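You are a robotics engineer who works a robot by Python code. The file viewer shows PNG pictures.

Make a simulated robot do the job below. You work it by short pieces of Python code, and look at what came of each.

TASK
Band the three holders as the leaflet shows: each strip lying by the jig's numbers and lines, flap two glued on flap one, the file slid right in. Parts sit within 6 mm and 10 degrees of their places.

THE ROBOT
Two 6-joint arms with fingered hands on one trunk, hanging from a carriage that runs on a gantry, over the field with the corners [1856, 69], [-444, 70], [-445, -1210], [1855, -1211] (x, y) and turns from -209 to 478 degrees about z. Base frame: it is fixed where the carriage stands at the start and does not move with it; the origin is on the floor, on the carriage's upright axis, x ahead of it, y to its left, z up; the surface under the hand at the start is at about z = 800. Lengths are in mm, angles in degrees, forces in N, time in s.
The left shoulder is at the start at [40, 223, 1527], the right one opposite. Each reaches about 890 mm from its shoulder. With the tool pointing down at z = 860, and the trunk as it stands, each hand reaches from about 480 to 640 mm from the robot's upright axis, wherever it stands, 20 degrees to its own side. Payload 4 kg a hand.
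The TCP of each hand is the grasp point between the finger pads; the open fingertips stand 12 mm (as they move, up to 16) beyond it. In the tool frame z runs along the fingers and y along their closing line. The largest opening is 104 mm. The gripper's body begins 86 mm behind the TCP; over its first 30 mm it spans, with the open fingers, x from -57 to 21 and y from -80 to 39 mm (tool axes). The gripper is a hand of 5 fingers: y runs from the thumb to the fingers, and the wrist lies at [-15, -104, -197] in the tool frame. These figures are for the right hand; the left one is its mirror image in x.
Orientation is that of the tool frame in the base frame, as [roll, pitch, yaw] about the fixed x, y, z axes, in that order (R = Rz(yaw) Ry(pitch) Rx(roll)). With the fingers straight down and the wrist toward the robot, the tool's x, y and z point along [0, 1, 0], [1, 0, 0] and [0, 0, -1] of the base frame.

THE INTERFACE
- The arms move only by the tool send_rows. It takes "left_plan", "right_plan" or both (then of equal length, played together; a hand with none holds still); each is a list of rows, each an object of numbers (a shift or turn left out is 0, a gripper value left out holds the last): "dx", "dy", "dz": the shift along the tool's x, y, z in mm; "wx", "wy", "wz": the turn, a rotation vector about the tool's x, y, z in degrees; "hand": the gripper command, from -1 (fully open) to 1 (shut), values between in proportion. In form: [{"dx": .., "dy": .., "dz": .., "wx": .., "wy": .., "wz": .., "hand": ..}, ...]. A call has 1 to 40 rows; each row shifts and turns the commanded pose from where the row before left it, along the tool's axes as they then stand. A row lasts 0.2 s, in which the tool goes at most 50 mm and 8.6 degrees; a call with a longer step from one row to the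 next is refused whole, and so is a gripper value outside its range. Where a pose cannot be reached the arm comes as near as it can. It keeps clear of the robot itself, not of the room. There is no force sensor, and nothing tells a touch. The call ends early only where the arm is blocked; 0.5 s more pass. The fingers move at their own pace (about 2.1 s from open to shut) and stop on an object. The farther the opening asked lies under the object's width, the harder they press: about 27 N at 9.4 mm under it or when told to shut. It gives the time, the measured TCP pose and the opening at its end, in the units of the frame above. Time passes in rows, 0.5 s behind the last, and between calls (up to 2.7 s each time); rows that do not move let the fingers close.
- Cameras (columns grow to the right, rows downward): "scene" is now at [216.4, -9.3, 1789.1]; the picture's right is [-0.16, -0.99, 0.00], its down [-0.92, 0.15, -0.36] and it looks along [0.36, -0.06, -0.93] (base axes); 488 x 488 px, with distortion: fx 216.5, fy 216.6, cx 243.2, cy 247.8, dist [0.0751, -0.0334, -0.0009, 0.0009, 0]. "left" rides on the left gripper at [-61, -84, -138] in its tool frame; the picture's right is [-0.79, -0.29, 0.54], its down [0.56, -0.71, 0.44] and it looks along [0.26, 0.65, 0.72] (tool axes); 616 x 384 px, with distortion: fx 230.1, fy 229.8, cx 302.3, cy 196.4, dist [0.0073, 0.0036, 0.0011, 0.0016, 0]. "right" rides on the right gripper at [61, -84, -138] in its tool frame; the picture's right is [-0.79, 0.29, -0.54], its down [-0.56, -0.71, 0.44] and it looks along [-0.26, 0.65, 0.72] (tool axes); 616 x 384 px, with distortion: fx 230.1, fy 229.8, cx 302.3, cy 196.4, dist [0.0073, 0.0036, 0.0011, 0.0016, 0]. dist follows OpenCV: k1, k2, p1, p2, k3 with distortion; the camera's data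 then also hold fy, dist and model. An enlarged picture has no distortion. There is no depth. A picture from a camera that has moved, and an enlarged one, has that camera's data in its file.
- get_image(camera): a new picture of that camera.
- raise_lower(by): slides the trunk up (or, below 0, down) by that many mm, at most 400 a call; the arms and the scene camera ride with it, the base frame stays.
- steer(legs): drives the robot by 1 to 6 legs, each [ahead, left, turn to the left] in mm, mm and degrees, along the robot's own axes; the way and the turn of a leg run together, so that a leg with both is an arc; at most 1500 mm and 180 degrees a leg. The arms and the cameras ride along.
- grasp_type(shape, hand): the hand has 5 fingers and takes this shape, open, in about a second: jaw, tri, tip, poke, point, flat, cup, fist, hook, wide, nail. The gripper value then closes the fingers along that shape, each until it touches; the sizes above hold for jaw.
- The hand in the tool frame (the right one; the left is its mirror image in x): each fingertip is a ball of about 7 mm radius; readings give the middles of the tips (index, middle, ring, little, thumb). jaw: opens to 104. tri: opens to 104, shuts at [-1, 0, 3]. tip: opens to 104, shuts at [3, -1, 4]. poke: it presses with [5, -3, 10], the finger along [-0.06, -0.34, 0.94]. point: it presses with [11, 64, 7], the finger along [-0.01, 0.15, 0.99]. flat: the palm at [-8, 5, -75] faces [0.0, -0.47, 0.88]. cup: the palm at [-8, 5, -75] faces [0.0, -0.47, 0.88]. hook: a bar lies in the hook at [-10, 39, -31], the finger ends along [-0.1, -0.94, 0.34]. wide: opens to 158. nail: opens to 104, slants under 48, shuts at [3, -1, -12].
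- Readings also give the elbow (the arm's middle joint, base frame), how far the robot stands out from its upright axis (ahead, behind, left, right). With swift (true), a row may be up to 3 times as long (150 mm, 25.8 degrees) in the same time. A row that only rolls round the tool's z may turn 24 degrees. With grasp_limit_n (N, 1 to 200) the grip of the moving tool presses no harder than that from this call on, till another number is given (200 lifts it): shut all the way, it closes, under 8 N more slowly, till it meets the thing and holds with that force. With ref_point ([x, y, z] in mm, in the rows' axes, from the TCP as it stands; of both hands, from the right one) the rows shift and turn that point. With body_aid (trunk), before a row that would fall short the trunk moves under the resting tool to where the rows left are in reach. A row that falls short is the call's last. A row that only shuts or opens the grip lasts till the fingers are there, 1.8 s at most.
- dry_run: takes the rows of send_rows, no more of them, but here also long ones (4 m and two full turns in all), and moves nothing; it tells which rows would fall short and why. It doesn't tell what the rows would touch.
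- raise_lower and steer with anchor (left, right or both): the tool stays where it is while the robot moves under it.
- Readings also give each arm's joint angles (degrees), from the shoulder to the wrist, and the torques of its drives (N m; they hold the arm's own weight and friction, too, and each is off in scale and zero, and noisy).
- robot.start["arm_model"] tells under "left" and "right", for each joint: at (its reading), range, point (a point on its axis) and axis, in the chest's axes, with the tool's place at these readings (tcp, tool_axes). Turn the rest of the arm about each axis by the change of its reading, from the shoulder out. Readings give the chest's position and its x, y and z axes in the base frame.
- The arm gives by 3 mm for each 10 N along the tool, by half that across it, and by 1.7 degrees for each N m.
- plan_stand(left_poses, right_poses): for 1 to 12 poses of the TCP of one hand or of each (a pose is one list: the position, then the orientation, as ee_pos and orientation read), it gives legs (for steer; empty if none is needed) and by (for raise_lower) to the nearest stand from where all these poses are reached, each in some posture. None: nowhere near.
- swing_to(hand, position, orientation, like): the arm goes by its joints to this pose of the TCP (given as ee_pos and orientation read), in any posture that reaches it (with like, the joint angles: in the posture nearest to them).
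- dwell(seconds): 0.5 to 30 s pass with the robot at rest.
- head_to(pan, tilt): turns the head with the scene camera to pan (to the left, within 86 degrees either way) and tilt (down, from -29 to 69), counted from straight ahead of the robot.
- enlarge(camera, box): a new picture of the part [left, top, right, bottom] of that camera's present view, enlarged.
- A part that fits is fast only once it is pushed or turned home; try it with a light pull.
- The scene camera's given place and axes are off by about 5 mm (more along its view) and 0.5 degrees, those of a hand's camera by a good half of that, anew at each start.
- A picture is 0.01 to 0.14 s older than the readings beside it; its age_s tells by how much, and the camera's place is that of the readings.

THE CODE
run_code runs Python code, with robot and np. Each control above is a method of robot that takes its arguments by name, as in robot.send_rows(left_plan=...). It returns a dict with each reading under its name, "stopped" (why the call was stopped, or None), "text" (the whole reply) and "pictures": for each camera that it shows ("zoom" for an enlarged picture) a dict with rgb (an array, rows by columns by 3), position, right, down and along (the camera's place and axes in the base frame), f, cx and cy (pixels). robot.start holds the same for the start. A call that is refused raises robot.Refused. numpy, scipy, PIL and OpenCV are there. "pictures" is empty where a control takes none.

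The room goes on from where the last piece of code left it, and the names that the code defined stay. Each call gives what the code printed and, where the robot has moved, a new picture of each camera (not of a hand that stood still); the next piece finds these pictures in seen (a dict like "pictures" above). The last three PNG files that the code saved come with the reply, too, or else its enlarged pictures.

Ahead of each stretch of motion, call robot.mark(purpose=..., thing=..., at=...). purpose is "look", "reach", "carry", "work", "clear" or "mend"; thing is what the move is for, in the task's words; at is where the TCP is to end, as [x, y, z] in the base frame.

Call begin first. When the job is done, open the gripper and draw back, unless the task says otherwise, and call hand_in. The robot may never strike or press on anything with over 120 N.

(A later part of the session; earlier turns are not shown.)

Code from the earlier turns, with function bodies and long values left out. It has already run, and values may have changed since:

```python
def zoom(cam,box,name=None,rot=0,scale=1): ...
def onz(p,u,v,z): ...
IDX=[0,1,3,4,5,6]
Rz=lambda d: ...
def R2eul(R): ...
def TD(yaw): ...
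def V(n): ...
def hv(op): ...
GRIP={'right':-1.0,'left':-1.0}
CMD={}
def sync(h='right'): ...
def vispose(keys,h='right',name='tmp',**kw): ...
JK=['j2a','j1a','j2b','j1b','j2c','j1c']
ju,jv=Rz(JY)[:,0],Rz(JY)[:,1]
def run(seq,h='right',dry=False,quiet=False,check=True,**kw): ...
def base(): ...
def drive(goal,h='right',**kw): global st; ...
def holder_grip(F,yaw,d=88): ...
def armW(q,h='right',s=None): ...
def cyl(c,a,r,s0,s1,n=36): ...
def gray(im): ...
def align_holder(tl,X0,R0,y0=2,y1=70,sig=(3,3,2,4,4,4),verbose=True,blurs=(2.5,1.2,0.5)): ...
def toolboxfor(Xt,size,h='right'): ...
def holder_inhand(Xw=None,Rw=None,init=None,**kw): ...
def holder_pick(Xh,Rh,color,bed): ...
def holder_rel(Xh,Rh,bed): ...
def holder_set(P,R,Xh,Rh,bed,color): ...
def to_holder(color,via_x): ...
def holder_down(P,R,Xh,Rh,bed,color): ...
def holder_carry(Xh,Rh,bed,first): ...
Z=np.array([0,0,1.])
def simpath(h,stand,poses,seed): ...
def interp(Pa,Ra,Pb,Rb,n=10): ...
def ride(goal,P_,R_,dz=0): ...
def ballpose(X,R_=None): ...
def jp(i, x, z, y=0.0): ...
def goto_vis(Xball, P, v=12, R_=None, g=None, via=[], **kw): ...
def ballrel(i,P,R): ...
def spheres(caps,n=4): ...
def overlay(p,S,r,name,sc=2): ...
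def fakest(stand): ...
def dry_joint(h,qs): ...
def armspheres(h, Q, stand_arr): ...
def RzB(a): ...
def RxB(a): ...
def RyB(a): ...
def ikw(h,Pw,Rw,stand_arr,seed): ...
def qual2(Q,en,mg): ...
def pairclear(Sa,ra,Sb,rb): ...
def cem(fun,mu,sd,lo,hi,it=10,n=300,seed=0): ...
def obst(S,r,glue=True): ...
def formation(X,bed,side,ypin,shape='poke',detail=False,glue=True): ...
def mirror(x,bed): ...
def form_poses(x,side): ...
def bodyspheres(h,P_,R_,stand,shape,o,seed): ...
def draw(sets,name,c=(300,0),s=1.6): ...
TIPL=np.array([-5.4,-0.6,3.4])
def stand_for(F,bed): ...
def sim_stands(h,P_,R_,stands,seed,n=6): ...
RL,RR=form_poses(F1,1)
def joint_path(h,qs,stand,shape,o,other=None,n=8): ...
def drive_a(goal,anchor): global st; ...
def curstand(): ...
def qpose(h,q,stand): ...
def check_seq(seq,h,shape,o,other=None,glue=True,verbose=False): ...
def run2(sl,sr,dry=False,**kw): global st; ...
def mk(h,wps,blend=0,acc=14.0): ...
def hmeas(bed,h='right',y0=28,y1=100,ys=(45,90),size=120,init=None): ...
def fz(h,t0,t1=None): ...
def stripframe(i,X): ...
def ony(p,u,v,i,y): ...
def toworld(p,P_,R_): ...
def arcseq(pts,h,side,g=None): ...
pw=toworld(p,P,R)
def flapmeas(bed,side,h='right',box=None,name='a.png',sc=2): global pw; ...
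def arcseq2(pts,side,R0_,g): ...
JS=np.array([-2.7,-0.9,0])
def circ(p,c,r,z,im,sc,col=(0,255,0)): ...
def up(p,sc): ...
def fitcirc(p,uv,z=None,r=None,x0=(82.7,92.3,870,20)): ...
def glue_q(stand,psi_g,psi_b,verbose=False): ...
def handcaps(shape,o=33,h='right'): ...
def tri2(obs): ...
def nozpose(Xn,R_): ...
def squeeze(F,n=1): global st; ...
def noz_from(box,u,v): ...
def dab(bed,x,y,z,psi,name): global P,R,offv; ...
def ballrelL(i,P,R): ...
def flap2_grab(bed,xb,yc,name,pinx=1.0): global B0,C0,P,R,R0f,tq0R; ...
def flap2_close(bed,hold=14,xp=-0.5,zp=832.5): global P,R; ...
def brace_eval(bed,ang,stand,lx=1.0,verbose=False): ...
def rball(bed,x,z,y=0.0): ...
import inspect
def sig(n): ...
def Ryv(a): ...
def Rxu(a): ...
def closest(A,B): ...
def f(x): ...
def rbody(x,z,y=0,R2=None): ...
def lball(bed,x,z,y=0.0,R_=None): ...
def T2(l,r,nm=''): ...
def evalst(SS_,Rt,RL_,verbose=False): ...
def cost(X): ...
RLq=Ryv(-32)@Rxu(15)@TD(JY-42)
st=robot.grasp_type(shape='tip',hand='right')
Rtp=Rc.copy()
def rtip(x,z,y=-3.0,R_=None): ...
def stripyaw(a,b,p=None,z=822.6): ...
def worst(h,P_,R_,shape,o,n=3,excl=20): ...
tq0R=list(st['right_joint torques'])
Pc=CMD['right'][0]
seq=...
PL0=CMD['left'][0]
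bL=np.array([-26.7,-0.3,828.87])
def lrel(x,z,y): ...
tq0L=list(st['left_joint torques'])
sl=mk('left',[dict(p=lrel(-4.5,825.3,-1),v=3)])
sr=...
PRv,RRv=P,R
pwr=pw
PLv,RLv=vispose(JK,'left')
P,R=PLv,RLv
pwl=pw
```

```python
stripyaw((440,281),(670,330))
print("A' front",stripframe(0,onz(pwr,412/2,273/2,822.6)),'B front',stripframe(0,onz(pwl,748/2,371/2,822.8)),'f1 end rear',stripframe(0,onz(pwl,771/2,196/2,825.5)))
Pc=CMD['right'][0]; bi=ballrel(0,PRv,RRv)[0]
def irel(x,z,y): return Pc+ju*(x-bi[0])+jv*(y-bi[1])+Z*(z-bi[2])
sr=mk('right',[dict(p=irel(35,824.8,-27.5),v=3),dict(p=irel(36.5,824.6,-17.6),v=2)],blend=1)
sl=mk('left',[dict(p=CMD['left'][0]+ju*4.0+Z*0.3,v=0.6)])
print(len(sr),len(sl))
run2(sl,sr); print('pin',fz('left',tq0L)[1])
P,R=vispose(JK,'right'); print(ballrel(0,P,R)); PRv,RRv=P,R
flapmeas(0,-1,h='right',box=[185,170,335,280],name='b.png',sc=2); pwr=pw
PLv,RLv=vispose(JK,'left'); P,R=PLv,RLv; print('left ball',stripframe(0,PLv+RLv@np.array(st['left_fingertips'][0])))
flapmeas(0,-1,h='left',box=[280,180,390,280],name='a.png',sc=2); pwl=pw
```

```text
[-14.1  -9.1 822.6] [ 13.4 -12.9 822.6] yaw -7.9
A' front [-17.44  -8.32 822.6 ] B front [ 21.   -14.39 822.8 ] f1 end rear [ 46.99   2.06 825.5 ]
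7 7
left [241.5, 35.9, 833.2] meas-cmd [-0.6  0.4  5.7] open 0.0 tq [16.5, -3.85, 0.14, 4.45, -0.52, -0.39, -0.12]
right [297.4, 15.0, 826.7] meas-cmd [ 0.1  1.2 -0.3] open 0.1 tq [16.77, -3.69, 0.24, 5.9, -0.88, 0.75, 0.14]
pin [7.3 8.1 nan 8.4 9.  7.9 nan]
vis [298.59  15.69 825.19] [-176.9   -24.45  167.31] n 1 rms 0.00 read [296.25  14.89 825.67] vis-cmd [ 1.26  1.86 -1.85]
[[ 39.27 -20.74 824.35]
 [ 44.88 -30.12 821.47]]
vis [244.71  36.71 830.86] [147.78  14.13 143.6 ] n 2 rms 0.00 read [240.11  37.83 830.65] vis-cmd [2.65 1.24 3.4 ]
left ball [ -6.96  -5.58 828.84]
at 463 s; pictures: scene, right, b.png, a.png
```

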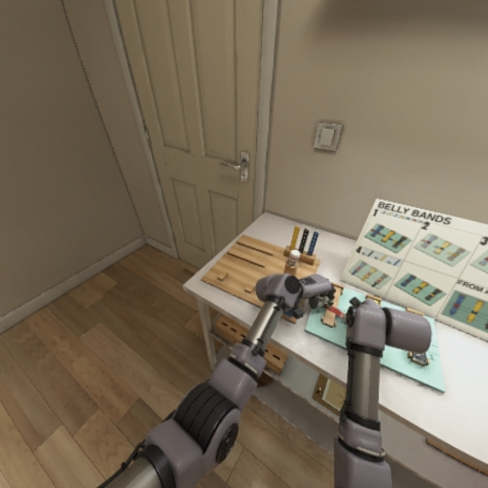

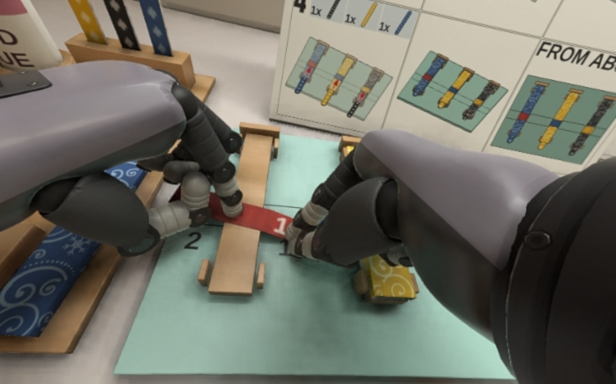

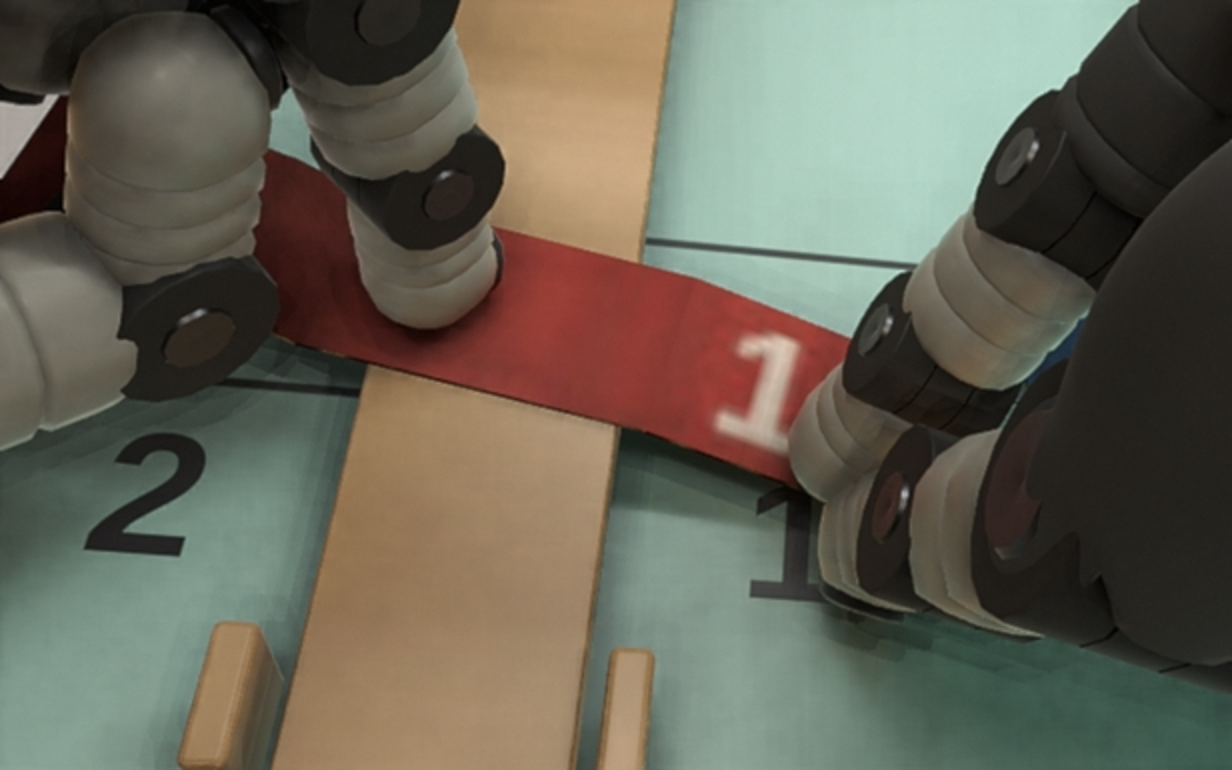

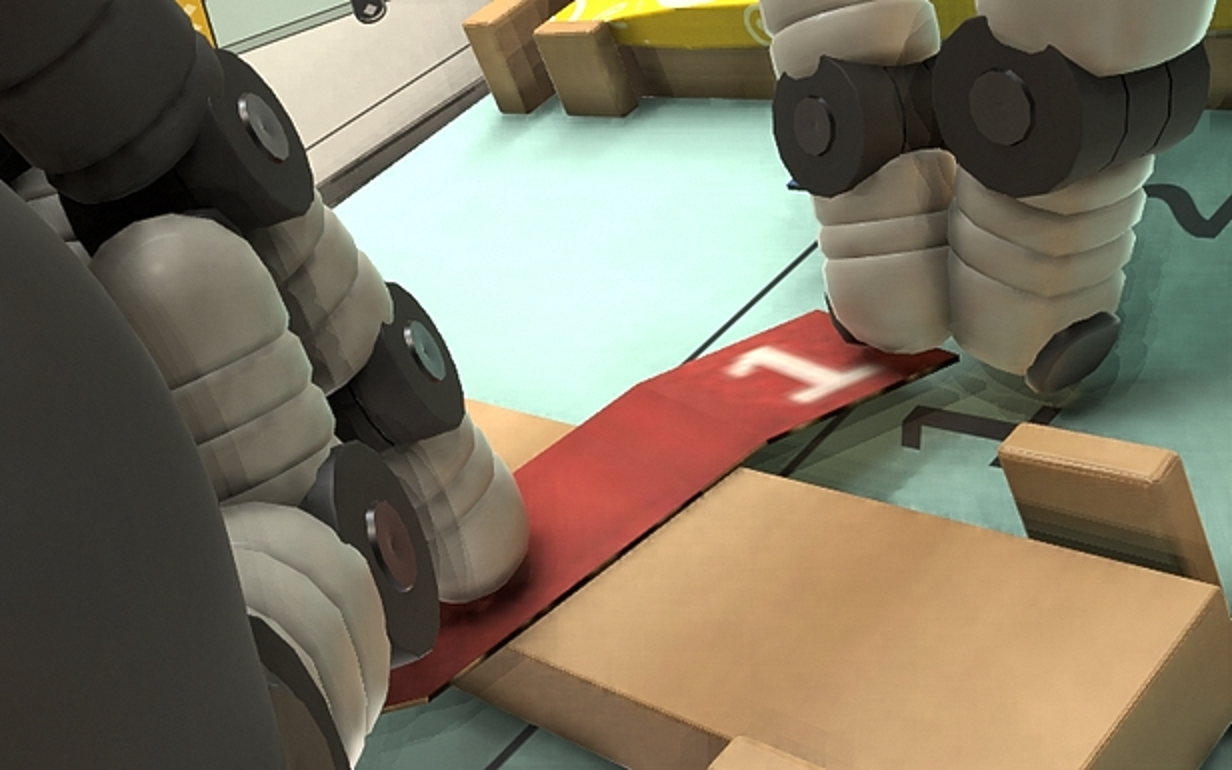

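```python
import types
fs=[n for n,v in globals().items() if isinstance(v,types.FunctionType) and v.__module__ in ('__main__',None,'builtins') or (isinstance(v,types.FunctionType) and v.__globals__ is globals())]
print(fs)
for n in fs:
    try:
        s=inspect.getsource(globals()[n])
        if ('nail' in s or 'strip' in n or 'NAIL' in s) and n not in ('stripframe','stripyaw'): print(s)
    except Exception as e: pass
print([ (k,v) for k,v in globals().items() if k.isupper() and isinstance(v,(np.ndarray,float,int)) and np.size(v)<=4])
```

```text
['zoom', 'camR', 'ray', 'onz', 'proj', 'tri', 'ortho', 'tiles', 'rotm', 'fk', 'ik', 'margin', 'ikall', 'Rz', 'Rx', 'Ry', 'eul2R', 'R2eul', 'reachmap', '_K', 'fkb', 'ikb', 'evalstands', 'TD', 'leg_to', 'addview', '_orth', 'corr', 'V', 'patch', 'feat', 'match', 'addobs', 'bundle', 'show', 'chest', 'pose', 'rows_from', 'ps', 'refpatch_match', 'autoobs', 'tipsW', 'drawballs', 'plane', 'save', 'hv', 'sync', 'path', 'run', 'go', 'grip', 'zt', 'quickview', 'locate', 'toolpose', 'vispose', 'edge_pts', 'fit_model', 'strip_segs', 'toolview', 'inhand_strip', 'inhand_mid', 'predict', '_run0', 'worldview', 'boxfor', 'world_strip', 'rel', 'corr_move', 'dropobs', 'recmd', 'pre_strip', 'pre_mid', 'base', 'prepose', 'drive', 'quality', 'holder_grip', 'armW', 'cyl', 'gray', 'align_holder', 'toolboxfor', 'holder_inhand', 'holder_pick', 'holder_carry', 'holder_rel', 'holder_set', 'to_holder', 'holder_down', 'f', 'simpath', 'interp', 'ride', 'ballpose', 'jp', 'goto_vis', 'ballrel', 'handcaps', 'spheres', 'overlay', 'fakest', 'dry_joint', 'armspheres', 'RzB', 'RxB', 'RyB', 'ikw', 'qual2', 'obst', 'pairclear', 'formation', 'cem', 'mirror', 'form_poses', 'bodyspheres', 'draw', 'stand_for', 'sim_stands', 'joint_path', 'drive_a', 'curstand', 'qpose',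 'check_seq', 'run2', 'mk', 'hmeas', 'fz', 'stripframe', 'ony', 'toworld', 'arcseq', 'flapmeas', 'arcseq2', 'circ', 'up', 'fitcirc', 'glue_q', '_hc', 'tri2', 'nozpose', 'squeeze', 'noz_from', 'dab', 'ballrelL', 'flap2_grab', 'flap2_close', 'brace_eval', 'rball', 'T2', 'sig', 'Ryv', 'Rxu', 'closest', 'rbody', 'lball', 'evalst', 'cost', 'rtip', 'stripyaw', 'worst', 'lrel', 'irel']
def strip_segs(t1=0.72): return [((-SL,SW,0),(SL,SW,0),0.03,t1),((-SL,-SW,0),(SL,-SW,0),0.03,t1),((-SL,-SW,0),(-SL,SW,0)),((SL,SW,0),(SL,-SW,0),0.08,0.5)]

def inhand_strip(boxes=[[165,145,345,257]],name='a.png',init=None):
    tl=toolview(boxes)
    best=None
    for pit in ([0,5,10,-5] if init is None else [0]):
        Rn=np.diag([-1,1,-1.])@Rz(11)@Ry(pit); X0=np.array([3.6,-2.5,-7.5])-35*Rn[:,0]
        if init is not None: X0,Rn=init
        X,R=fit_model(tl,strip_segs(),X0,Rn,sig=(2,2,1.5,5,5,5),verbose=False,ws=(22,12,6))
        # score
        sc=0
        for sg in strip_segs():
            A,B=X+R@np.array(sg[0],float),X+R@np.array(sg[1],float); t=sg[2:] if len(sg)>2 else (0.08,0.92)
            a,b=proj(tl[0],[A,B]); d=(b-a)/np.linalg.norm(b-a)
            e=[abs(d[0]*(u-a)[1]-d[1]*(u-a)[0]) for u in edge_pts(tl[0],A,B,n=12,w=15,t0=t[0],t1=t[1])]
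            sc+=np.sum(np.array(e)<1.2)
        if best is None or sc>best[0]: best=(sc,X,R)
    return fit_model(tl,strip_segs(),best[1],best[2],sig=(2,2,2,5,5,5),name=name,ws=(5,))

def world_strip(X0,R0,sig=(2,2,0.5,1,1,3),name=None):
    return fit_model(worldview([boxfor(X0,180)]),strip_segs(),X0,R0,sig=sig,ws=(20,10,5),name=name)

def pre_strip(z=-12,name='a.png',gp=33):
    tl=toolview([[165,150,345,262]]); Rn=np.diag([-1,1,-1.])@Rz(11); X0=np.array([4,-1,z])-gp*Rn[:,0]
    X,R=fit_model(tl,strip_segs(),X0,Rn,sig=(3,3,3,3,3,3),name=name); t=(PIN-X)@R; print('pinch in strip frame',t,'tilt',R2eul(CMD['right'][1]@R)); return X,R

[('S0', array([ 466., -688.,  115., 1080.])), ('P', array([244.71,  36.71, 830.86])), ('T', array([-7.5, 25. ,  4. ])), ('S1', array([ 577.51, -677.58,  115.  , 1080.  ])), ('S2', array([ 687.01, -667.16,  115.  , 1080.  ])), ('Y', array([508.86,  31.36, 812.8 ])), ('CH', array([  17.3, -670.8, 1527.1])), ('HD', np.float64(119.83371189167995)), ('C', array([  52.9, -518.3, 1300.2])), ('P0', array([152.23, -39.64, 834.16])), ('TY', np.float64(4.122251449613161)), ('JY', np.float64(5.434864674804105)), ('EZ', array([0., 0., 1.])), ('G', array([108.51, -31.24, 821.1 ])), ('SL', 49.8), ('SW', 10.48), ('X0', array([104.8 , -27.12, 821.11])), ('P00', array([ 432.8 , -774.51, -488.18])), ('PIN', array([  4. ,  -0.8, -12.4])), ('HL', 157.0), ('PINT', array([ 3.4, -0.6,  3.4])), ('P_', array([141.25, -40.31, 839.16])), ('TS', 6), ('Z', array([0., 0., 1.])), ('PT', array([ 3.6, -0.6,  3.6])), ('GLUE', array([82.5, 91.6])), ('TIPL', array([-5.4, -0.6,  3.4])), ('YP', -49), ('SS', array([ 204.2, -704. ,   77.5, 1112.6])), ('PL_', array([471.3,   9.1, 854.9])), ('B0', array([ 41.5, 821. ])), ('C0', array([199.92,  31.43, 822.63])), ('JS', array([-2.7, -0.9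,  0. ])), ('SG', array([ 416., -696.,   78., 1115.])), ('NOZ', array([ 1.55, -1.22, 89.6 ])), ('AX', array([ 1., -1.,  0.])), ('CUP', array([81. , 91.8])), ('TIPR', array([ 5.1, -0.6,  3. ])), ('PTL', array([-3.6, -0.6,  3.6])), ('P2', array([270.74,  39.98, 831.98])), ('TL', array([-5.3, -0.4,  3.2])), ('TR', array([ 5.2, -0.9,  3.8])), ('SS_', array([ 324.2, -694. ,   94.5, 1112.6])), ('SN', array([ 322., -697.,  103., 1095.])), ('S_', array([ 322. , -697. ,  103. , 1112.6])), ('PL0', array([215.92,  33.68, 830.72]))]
at 463 s; pictures: none, as the robot has not moved
```

```python
print([stripframe(0,onz(pwl,u/2,v/2,813)).round(1) for u,v in [(530,728),(497,765),(690,360),(815,245),(790,472)]])
sync('left'); PL0=np.array(st['left_ee_pos']); 
# nominal left ball from vision of the TCP
bL=stripframe(0,PLv+RLv@TIPL); print(bL)
def lrel(x,z,y): return PL0+ju*(x-bL[0])+jv*(y-bL[1])+Z*(z-bL[2])
CMD['left']=(PL0-Z*3,RLq)
Pc=CMD['right'][0]; bi=np.array([37.3,-18.6,824.6])
def irel(x,z,y): return Pc+ju*(x-bi[0])+jv*(y-bi[1])+Z*(z-bi[2])
robot.mark(purpose='mend',thing='red strip',at=[float(v) for v in lrel(-33,830,-20).round()])
sr=mk('right',[dict(p=irel(37.3,834,-19),v=4),dict(p=irel(37,834,-34),v=8),dict(p=irel(36,826,-35),v=5)],blend=2)
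sl=[(CMD['left'][0],RLq,1.0)]*3+mk('left',[dict(p=lrel(-5,837,-4),v=4),dict(p=lrel(-10,842,-26),v=9),dict(p=lrel(-32,836,-28),v=9)],blend=3)
print(worst('left',lrel(-33,829,-20),RLq,'poke',0))
run2(sl,sr)
P,R=vispose(JK,'right'); print(ballrel(0,P,R)); PRv,RRv=P,R
flapmeas(0,-1,h='right',box=[175,165,335,280],name='b.png',sc=2); pwr=pw
PLv,RLv=vispose(JK,'left'); P,R=PLv,RLv; print('left ball',stripframe(0,PLv+RLv@np.array(st['left_fingertips'][0])),st['left_fingertips'][0])
flapmeas(0,-1,h='left',box=[270,170,390,280],name='a.png',sc=2); pwl=pw
```

```text
[array([-14.6, -13.6, 813. ]), array([-19.3, -14. , 813. ]), array([ 36.6,  10.9, 813. ]), array([ 60.9,  11. , 813. ]), array([ 23.4, -14.2, 813. ])]
[ -1.79  -0.34 829.08]
(7, [(18, [-72.0, -41.0, 848.0], np.float64(12.0)), (27, [-83.0, -57.0, 857.0], np.float64(12.0)), (28, [-63.0, -21.0, 857.0], np.float64(10.0))])
left [213.6, 5.5, 836.9] meas-cmd [-0.4 -0.  -3.2] open 0.0 tq [21.09, -4.3, 0.07, 7.88, 0.27, 0.61, 0.01]
right [294.6, -2.0, 827.8] meas-cmd [-3.   0.6 -0.6] open 0.1 tq [16.81, -3.75, 0.35, 5.48, -0.74, 0.68, 0.14]
vis [296.95  -1.11 825.88] [-176.73  -24.46  167.24] n 1 rms 0.00 read [293.33  -2.81 826.17] vis-cmd [-0.64  1.51 -2.56]
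[[ 34.88 -36.79 824.18]
 [ 41.65 -46.69 822.17]]
vis [217.68   5.19 836.72] [148.05  14.18 143.77] n 2 rms 0.01 read [213.72   6.53 836.81] vis-cmd [ 3.63 -0.31 -3.4 ]
left ball [-32.15 -30.03 835.23] [-5.7, -1.3, 2.7]
at 468 s; pictures: scene, right, left, b.png, a.png
```

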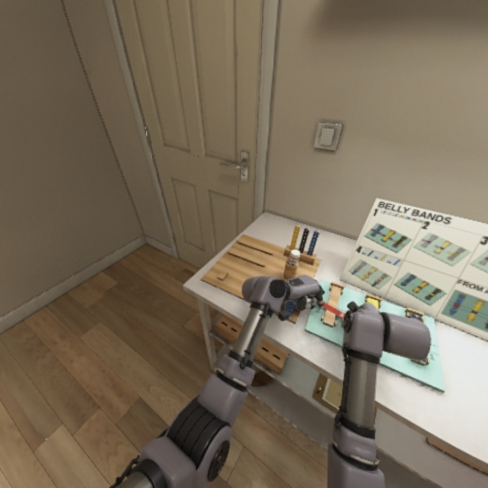

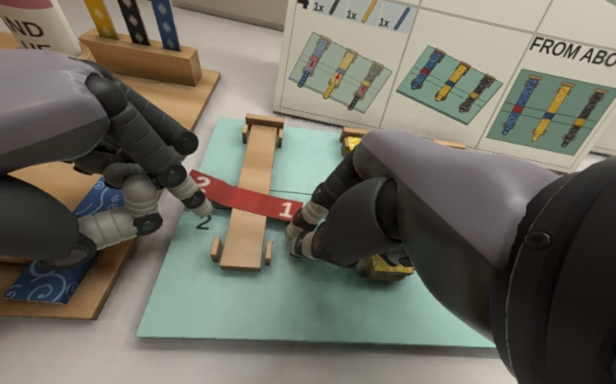

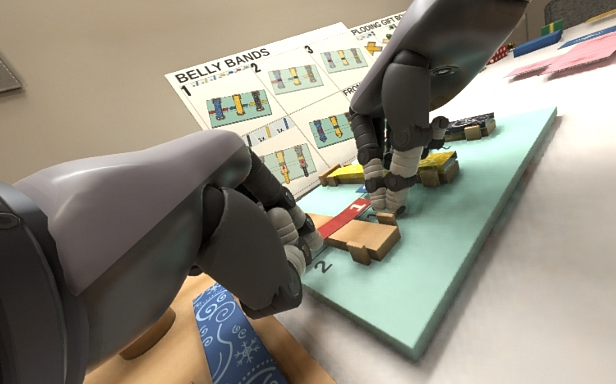

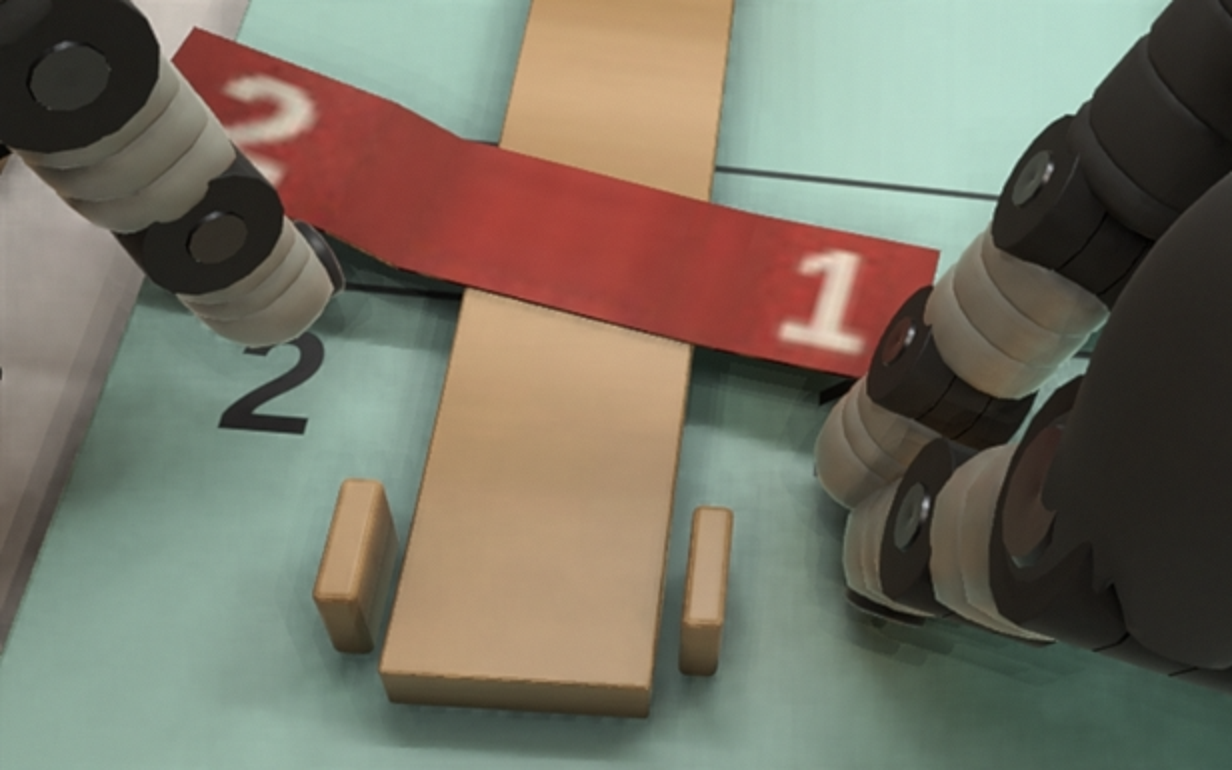

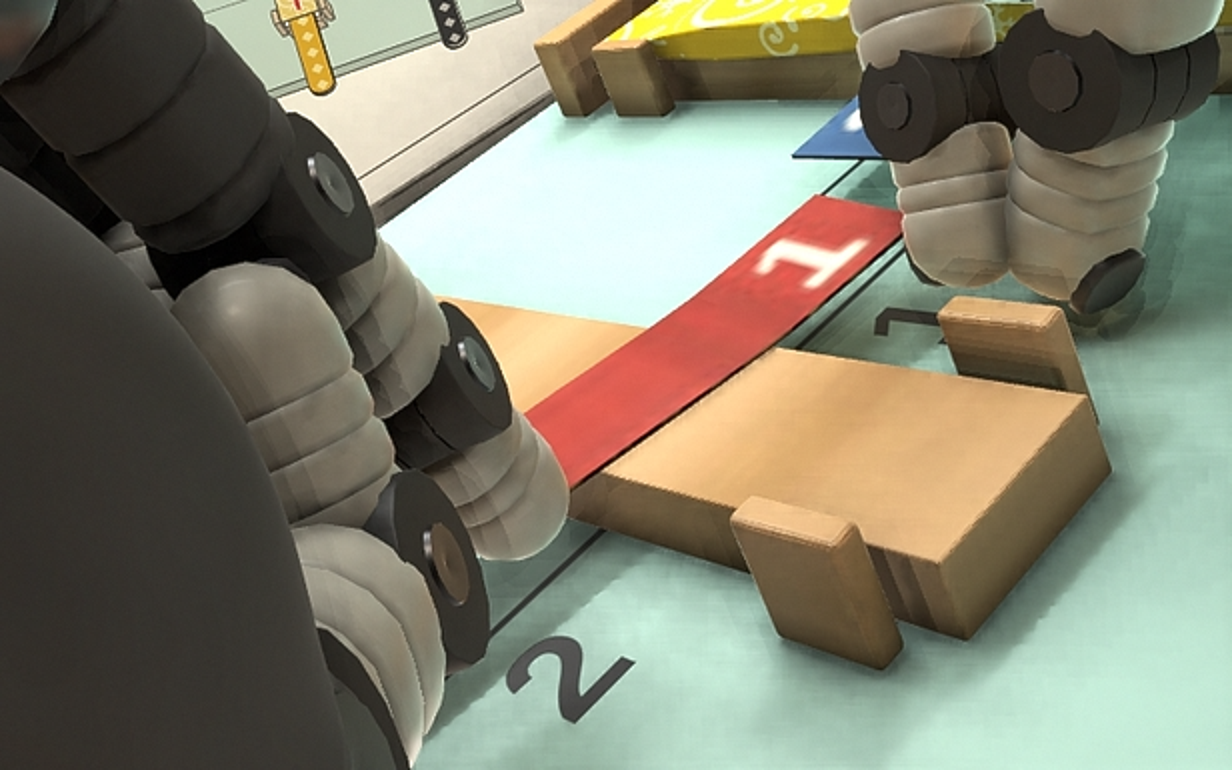

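```python
stripyaw((465,288),(692,345)); stripyaw((502,147),(710,202))
af=stripframe(0,onz(pwr,400/2,267/2,822.6)); ar=stripframe(0,onz(pwr,465/2,139/2,822.6)); print("A'",af,ar)
T2((818,195),(938,252),'f1 end rear')
for nm,(u,v),d in [("B' rear",(400,104),8.5),('f2 end rear',(194,27),33.5)]:
    print(nm,ony(pwr,u/2,v/2,0,ar[1]+0.18*d))
print([stripframe(0,onz(pwl,u/2,v/2,813)).round(1) for u,v in [(497,628),(600,535),(828,192),(862,162)]])
print([stripframe(0,onz(pwr,u/2,v/2,813)).round(1) for u,v in [(350,287),(460,295),(720,170),(990,197)]])
```

```text
[-13.9 -18.  822.6] [ 13.9 -23.  822.6] yaw -10.2
[-13.4   4.  822.6] [ 13.9  -1.4 822.6] yaw -11.0
A' [-21.99 -15.89 822.6 ] [-18.21   4.62 822.6 ]
f1 end rear [ 43.5  -8.3 825.9] [0.35, 0.35]
B' rear [-26.26   6.15 826.42]
f2 end rear [-51.55  10.65 831.59]
[array([-33.2, -13.9, 813. ]), array([-15.4, -14.3, 813. ]), array([ 64.3,  10.5, 813. ]), array([ 73.7,  10.7, 813. ])]
[array([-29.8, -13.4, 813. ]), array([-16.3, -13. , 813. ]), array([ 14.4,  11.4, 813. ]), array([ 52.7,  11.7, 813. ])]
at 468 s; pictures: none, as the robot has not moved
```

```python
Pc=CMD['right'][0]; bi=ballrel(0,PRv,RRv)[0]
PL0=CMD['left'][0]; bL=stripframe(0,PLv+RLv@np.array(st['left_fingertips'][0]))
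sr=mk('right',[dict(p=irel(34,825.2,-34.5),v=2),dict(p=irel(41.2,825.2,-18.2),v=2.2)],blend=0.5)
sl=mk('left',[dict(p=lrel(-35.5,827.3,-24),v=3),dict(p=lrel(-33.5,827.3,-18.6),v=1.0)],blend=0.5)
print(len(sr),len(sl),worst('right',sr[-1][0],Rtp,'tip',2))
run2(sl,sr)
P,R=vispose(JK,'right'); print(ballrel(0,P,R)); PRv,RRv=P,R
flapmeas(0,-1,h='right',box=[175,175,335,290],name='b.png',sc=2); pwr=pw
PLv,RLv=vispose(JK,'left'); P,R=PLv,RLv; print('left ball',stripframe(0,PLv+RLv@np.array(st['left_fingertips'][0])),st['left_fingertips'][0])
flapmeas(0,-1,h='left',box=[270,170,390,280],name='a.png',sc=2); pwl=pw
```

```text
10 10 (13, [(9, [117.0, -18.0, 852.0], np.float64(11.0)), (10, [54.0, -6.0, 844.0], np.float64(10.0)), (10, [117.0, -18.0, 852.0], np.float64(10.0))])
left [211.8, 15.7, 827.9] meas-cmd [ 0.2 -1.  -4.3] open 0.0 tq [21.86, -4.12, -0.14, 8.33, 0.21, 0.66, -0.03]
right [302.3, 17.1, 828.2] meas-cmd [ 0.2  0.6 -1.3] open 0.1 tq [17.43, -3.24, 0.3, 5.26, -0.89, 0.73, 0.18]
vis [303.97  18.47 828.96] [-176.79  -24.51  167.21] n 2 rms 0.03 read [299.99  17.76 827.85] vis-cmd [ 1.86  1.98 -0.5 ]
[[ 44.61 -18.49 828.25]
 [ 50.58 -24.98 824.9 ]]
vis [215.37  15.34 828.54] [148.07  14.22 143.68] n 1 rms 0.00 read [210.85  16.2  827.53] vis-cmd [ 3.75 -1.41 -3.65]
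left ball [-33.5  -19.71 827.06] [-5.7, -1.3, 2.7]
at 472 s; pictures: scene, right, left, b.png, a.png
```

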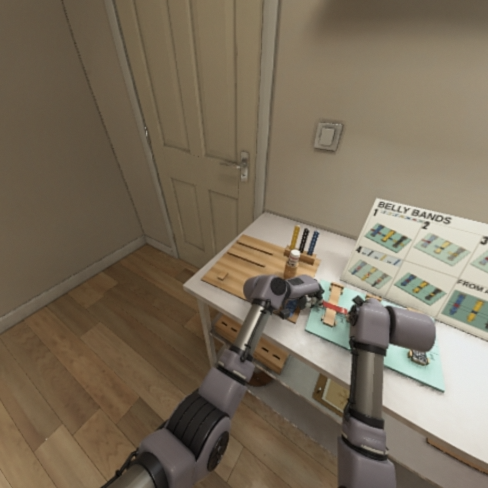

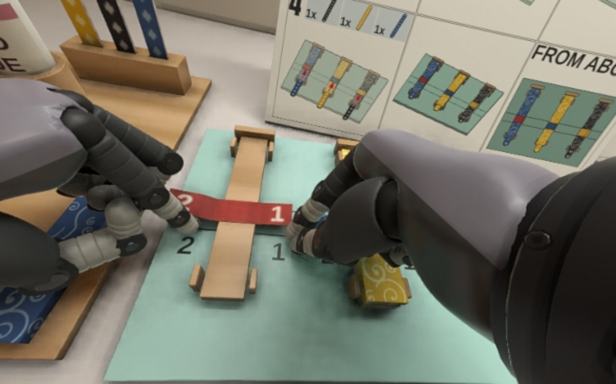

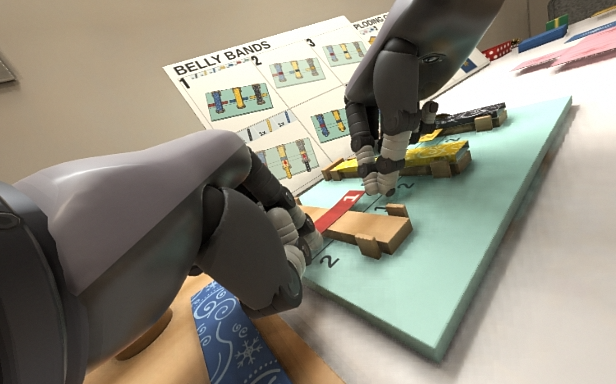

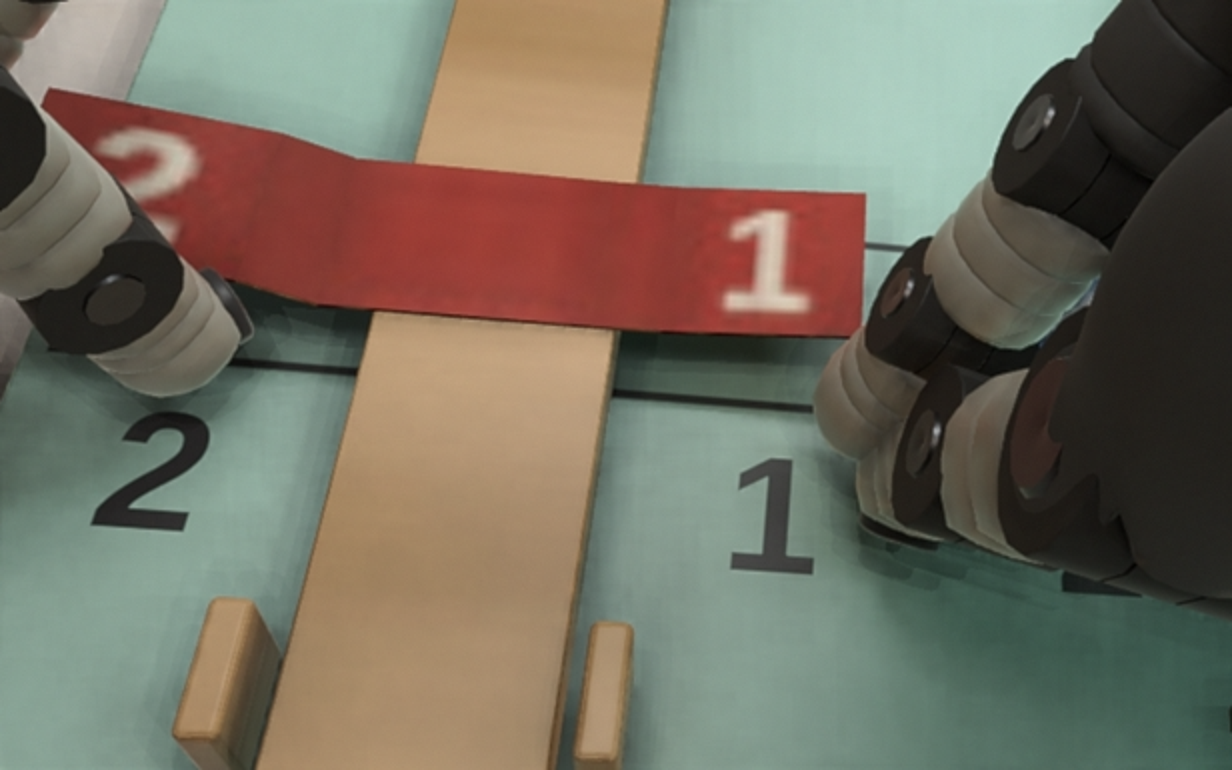

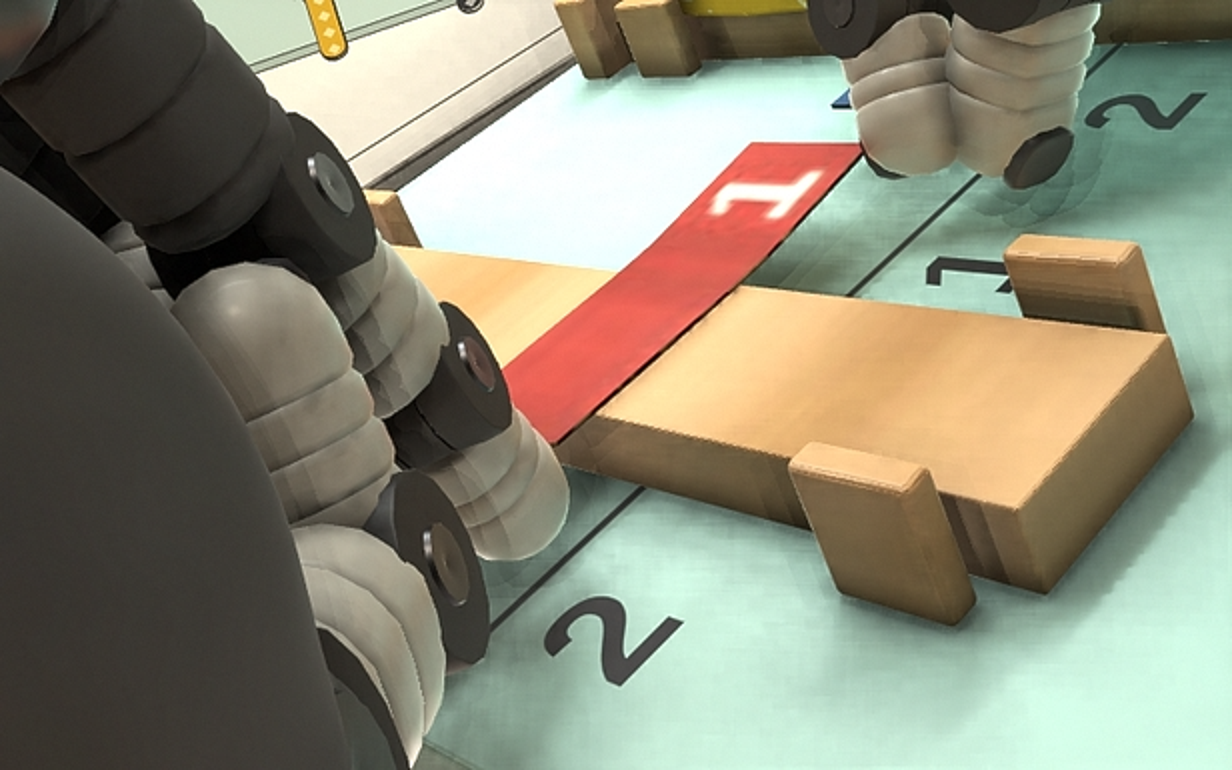

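```python
stripyaw((373,311),(616,330)); stripyaw((418,162),(640,183))
af=stripframe(0,onz(pwr,318/2,304/2,822.6)); ar=stripframe(0,onz(pwr,357/2,158/2,822.6)); print("A'",af,ar, stripframe(0,onz(pwl,556/2,444/2,822.6)))
T2((751,142),(866,194),'f1 end rear')
e2=ony(pwr,49/2,88/2,0,ar[1]+0.02*33); print('f2 end rear',e2)
print([stripframe(0,onz(pwr,u/2,v/2,813)).round(1) for u,v in [(235,362),(355,372),(620,394),(810,409),(880,246)]])
PL0=CMD['left'][0]; bL=stripframe(0,PLv+RLv@np.array(st['left_fingertips'][0]))
print(worst('left',lrel(-66,831.5,-1),RLq,'poke',0))
```

```text
[-13.6 -10.7 822.6] [ 14.5 -10.4 822.6] yaw 0.6
[-13.   10.9 822.6] [ 14.6  11.1 822.6] yaw 0.3
A' [-19.95 -10.45 822.6 ] [-20.34  10.62 822.6 ] [-20.55 -10.   822.6 ]
f1 end rear [ 43.3  11.2 825.4] [0.25, 0.25]
f2 end rear [-54.98  11.28 829.94]
[array([-30.2, -13.9, 813. ]), array([-16.3, -14. , 813. ]), array([ 15.4, -14. , 813. ]), array([ 38.8, -13.9, 813. ]), array([ 46.8,  11.2, 813. ])]
(7, [(17, [-134.0, 34.0, 904.0], np.float64(11.0)), (19, [-127.0, 36.0, 890.0], np.float64(11.0)), (21, [-105.0, -18.0, 851.0], np.float64(12.0))])
at 472 s; pictures: none, as the robot has not moved
```

```python
Pc=CMD['right'][0]
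sr=mk('right',[dict(p=Pc-jv*6+ju*2+Z*2,v=4),dict(p=Pc-jv*12+Z*55,v=14)],blend=3)
sl=mk('left',[dict(p=lrel(-37,828,-24),v=4),dict(p=lrel(-66,831,-22),v=11),dict(p=lrel(-67,830.8,0.8),v=9),dict(p=lrel(-61,830.8,0.8),v=3),dict(p=lrel(-57.2,830.8,0.8),v=1.5)],blend=3)
robot.mark(purpose='mend',thing='red strip',at=[float(v) for v in sl[-1][0].round()])
run2(sl,sr)
P,R=vispose(JK,'right'); PRv,RRv=P,R
flapmeas(0,-1,h='right',box=[180,215,320,310],name='b.png',sc=2); pwr=pw
PLv,RLv=vispose(JK,'left'); P,R=PLv,RLv; print('left ball',stripframe(0,PLv+RLv@np.array(st['left_fingertips'][0])),st['left_fingertips'][0])
flapmeas(0,-1,h='left',box=[280,170,400,280],name='a.png',sc=2); pwl=pw
```

```text
left [185.4, 34.4, 831.6] meas-cmd [-0.7 -0.5 -4.3] open 0.0 tq [23.01, -3.65, -0.04, 7.94, 0.18, 0.63, 0.0]
right [302.1, 4.3, 881.2] meas-cmd [-1.2 -0.2 -3.3] open 0.1 tq [17.12, -3.25, 0.28, 5.2, -0.71, 0.67, 0.15]
vis [304.2    5.25 881.28] [-176.84  -24.5   167.28] n 3 rms 0.04 read [301.6    4.36 879.99] vis-cmd [ 0.94  0.71 -3.18]
vis [190.15  34.2  832.57] [148.11  14.29 143.71] n 4 rms 0.04 read [185.26  34.28 832.7 ] vis-cmd [ 4.06 -0.72 -3.37]
left ball [-56.82   1.45 831.09] [-5.7, -1.3, 2.7]
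at 477 s; pictures: scene, right, left, b.png, a.png
```

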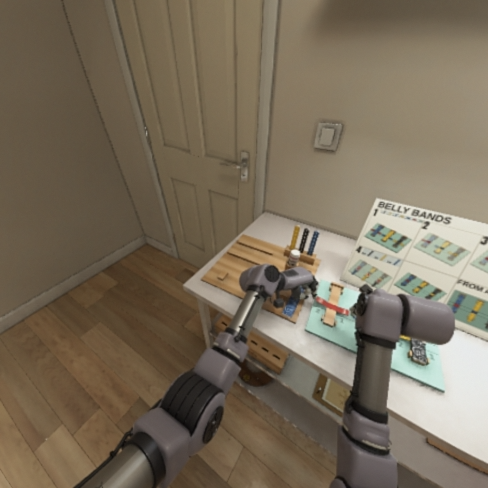

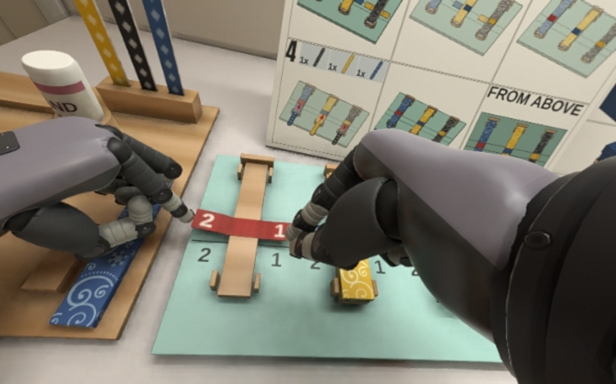

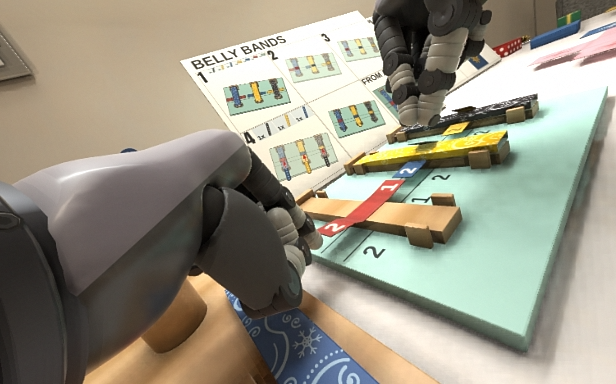

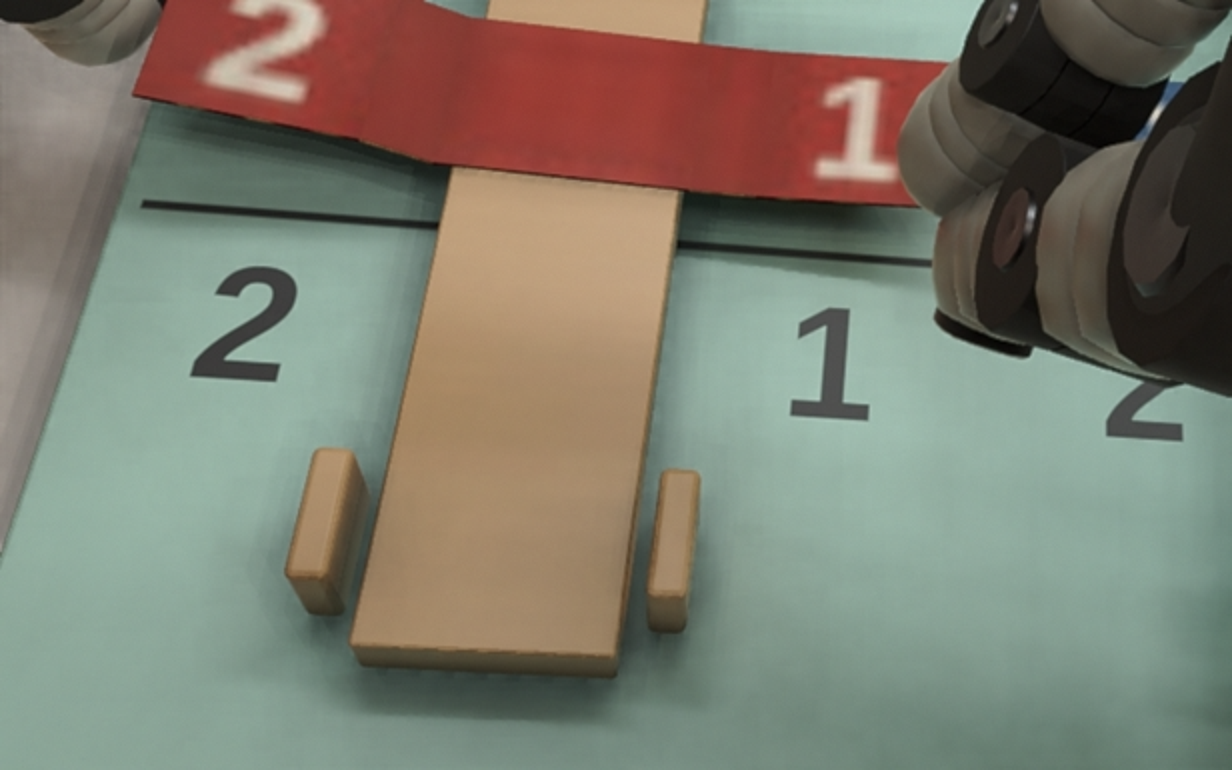

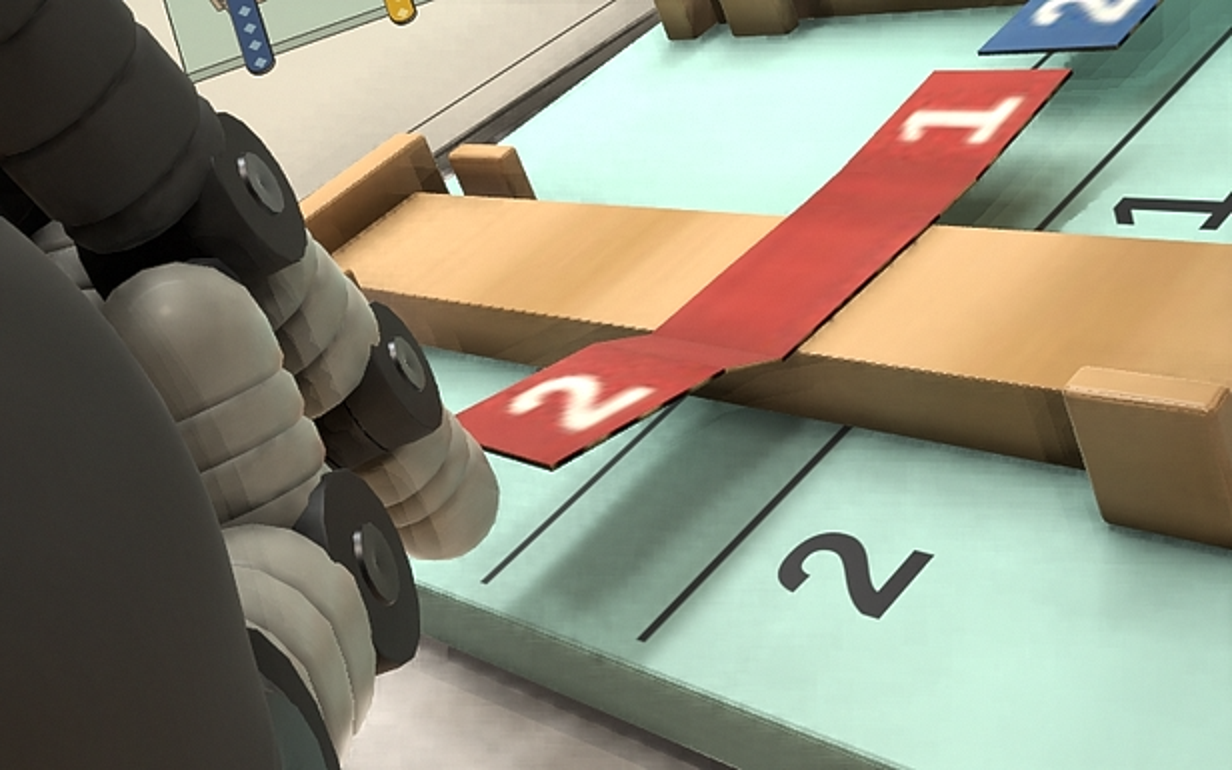

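```python
stripyaw((453,165),(682,189)); stripyaw((799,348),(933,226),pwl)
T2((783,360),(433,162),"A' front"); T2((723,373),(357,139),"B' front"); T2((554,469),(133,95),'f2 end front')
print("A' rear",stripframe(0,onz(pwl,652/2,334/2,822.6)),'B front',stripframe(0,onz(pwl,978/2,180/2,822.8)),'f1 end',stripframe(0,onz(pwl,1072/2,71/2,825.5)))
print('bed edges',stripframe(0,onz(pwl,1000/2,373/2,822)),stripframe(0,onz(pwl,1000/2,229/2,822)),'line end',stripframe(0,onz(pwl,641/2,640/2,813)),stripframe(0,onz(pwl,484/2,582/2,813)))
```

```text
[-13.6  -9.6 822.6] [ 14.5 -10.3 822.6] yaw -1.5
[-13.7 -10.  822.6] [ 12.9 -11.  822.6] yaw -2.1
A' front [-16.1  -9.4 822.5] [0.04, 0.04]
B' front [-24.7  -9.1 826.6] [0.0, 0.0]
f2 end front [-49.7  -8.6 831.9] [0.06, 0.06]
A' rear [-15.25  11.54 822.6 ] B front [ 23.49 -10.9  822.8 ] f1 end [ 46.86 -11.64 825.5 ]
bed edges [-12.17 -34.18 822.  ] [ 14.11 -19.08 822.  ] line end [-51.97 -13.91 813.  ] [-52.    10.94 813.  ]
at 477 s; pictures: none, as the robot has not moved
```

```python
print(R2eul(RL),R2eul(RR))
SH=np.array([330,-662,115,1112.6])
def unride(goal,P_,R_):
    b=base(); Rr_=Rz(b[2]-goal[2]); return np.r_[b[:2],0]+Rr_@(np.array(P_)-np.r_[goal[:2],0]),Rr_@R_
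RN=Rxu(8)@TD(3.5+90-9)
for Pn in (np.array([143,25,797.]),np.array([200,40,860.]),jp(0,0,810,22)+JS):
    S,r,q,ql=bodyspheres('right',Pn,RN,SH,'tip',40,[50,-10,0,70,10,-80,-50]); print(round(ql),q[IDX].round())
Pr1,Rr1=unride(SH,[165,5,885],RN); Pl1,Rl1=unride(SH,[-40,-115,930],RL)
print(Pr1,Pl1)
sl=mk('left',[dict(p=CMD['left'][0]-ju*6+Z*4,v=6),dict(p=CMD['left'][0]-ju*15+Z*45-jv*15,v=25),dict(p=Pl1,R=Rl1,v=35,w=8)],blend=10)
sr=mk('right',[dict(p=Pr1,R=Rr1,v=20,w=8)]); sr=[(p,R_,hv(42)) for p,R_,g in sr]
o=check_seq(sl,'left','poke',0); print(o[-1].round()); o=check_seq(sr,'right','tip',60); print(o[-1].round(),len(sl),len(sr))
A=bodyspheres('left',*ride(SH,Pl1,Rl1)[:2],SH,'poke',0,o[-1][3:9].tolist()[:2]+[0]+[70,20,-60,-30]) if False else None
A=bodyspheres('left',np.array([-40,-115,930.]),RL,SH,'poke',0,st['left_joint angles']); print(A[3],A[2][IDX].round())
B=bodyspheres('right',np.array([143,25,809.]),RN,SH,'tip',42,[50,-10,0,70,10,-80,-50]); print(closest(A,B))
```

```text
[137.77  33.69 150.27] [-178.11  -18.67  174.34]
17 [ 52.  -8.  61.  22. -84. -54.]
13 [ 54.  -1.  70.  28. -95. -52.]
17 [ 49.   5.  69.  33. -91. -56.]
[292.29 -10.65 885.  ] [ 67.35 -86.97 930.  ]
min qual 7 obst 12 other 999
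[ 67. -87. 930.  39.   8.  88.  72. -73. -12.  35. 106. 999.]
min qual 9 obst 42 other 999
[292. -11. 885.  53.  -7.  77.  23. -99. -48.   9.  42. 999.] 9 12
34.64583569090189 [ 39.   9.  88.  73. -73. -13.]
(np.float64(176.6), array([-296., -123.,  931.]), np.float64(8.0), array([-137.,  -16.,  885.]), np.float64(12.0))
at 477 s; pictures: none, as the robot has not moved
```

```python
robot.mark(purpose='mend',thing='blue holder',at=[143,25,797])
st=robot.grasp_type(shape='nail',hand='right'); GRIP['right']=-1.0; print(st['stopped'],st['right_fingertips'])
run2(sl,sr,grasp_limit_n=30)
drive(SH[:3])
print(st['right_ee_pos'],st['right_fingertips'],st['right_opening'],st['clock'])
zoom('right',[200,100,440,330],'a.png',scale=2);
```

```text
None [[10.9, 54.4, 3.7], [-10.2, -4.2, -48.6], [-26.6, -6.6, -56.1], [-41.6, -10.2, -62.0], [1.1, -55.1, 3.1]]
left [66.3, -85.3, 928.1] meas-cmd [-1.   1.7 -1.9] open 0.0 tq [19.48, 1.05, -0.04, 6.78, 0.46, 0.77, -0.04]
right [289.9, -10.1, 885.2] meas-cmd [-2.4  0.5  0.2] open 40.3 tq [19.09, -2.49, 0.32, 5.2, -0.25, 0.39, 0.21]
base [ 330.  -666.   114.3] None
[163.1, 7.6, 883.1] [[7.3, 27.4, -10.9], [-10.0, -4.2, -46.8], [-26.6, -6.6, -56.1], [-41.6, -10.2, -62.0], [1.1, -28.8, -13.0]] 40.3 482.1
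at 482 s; pictures: scene, right, left, a.png
```

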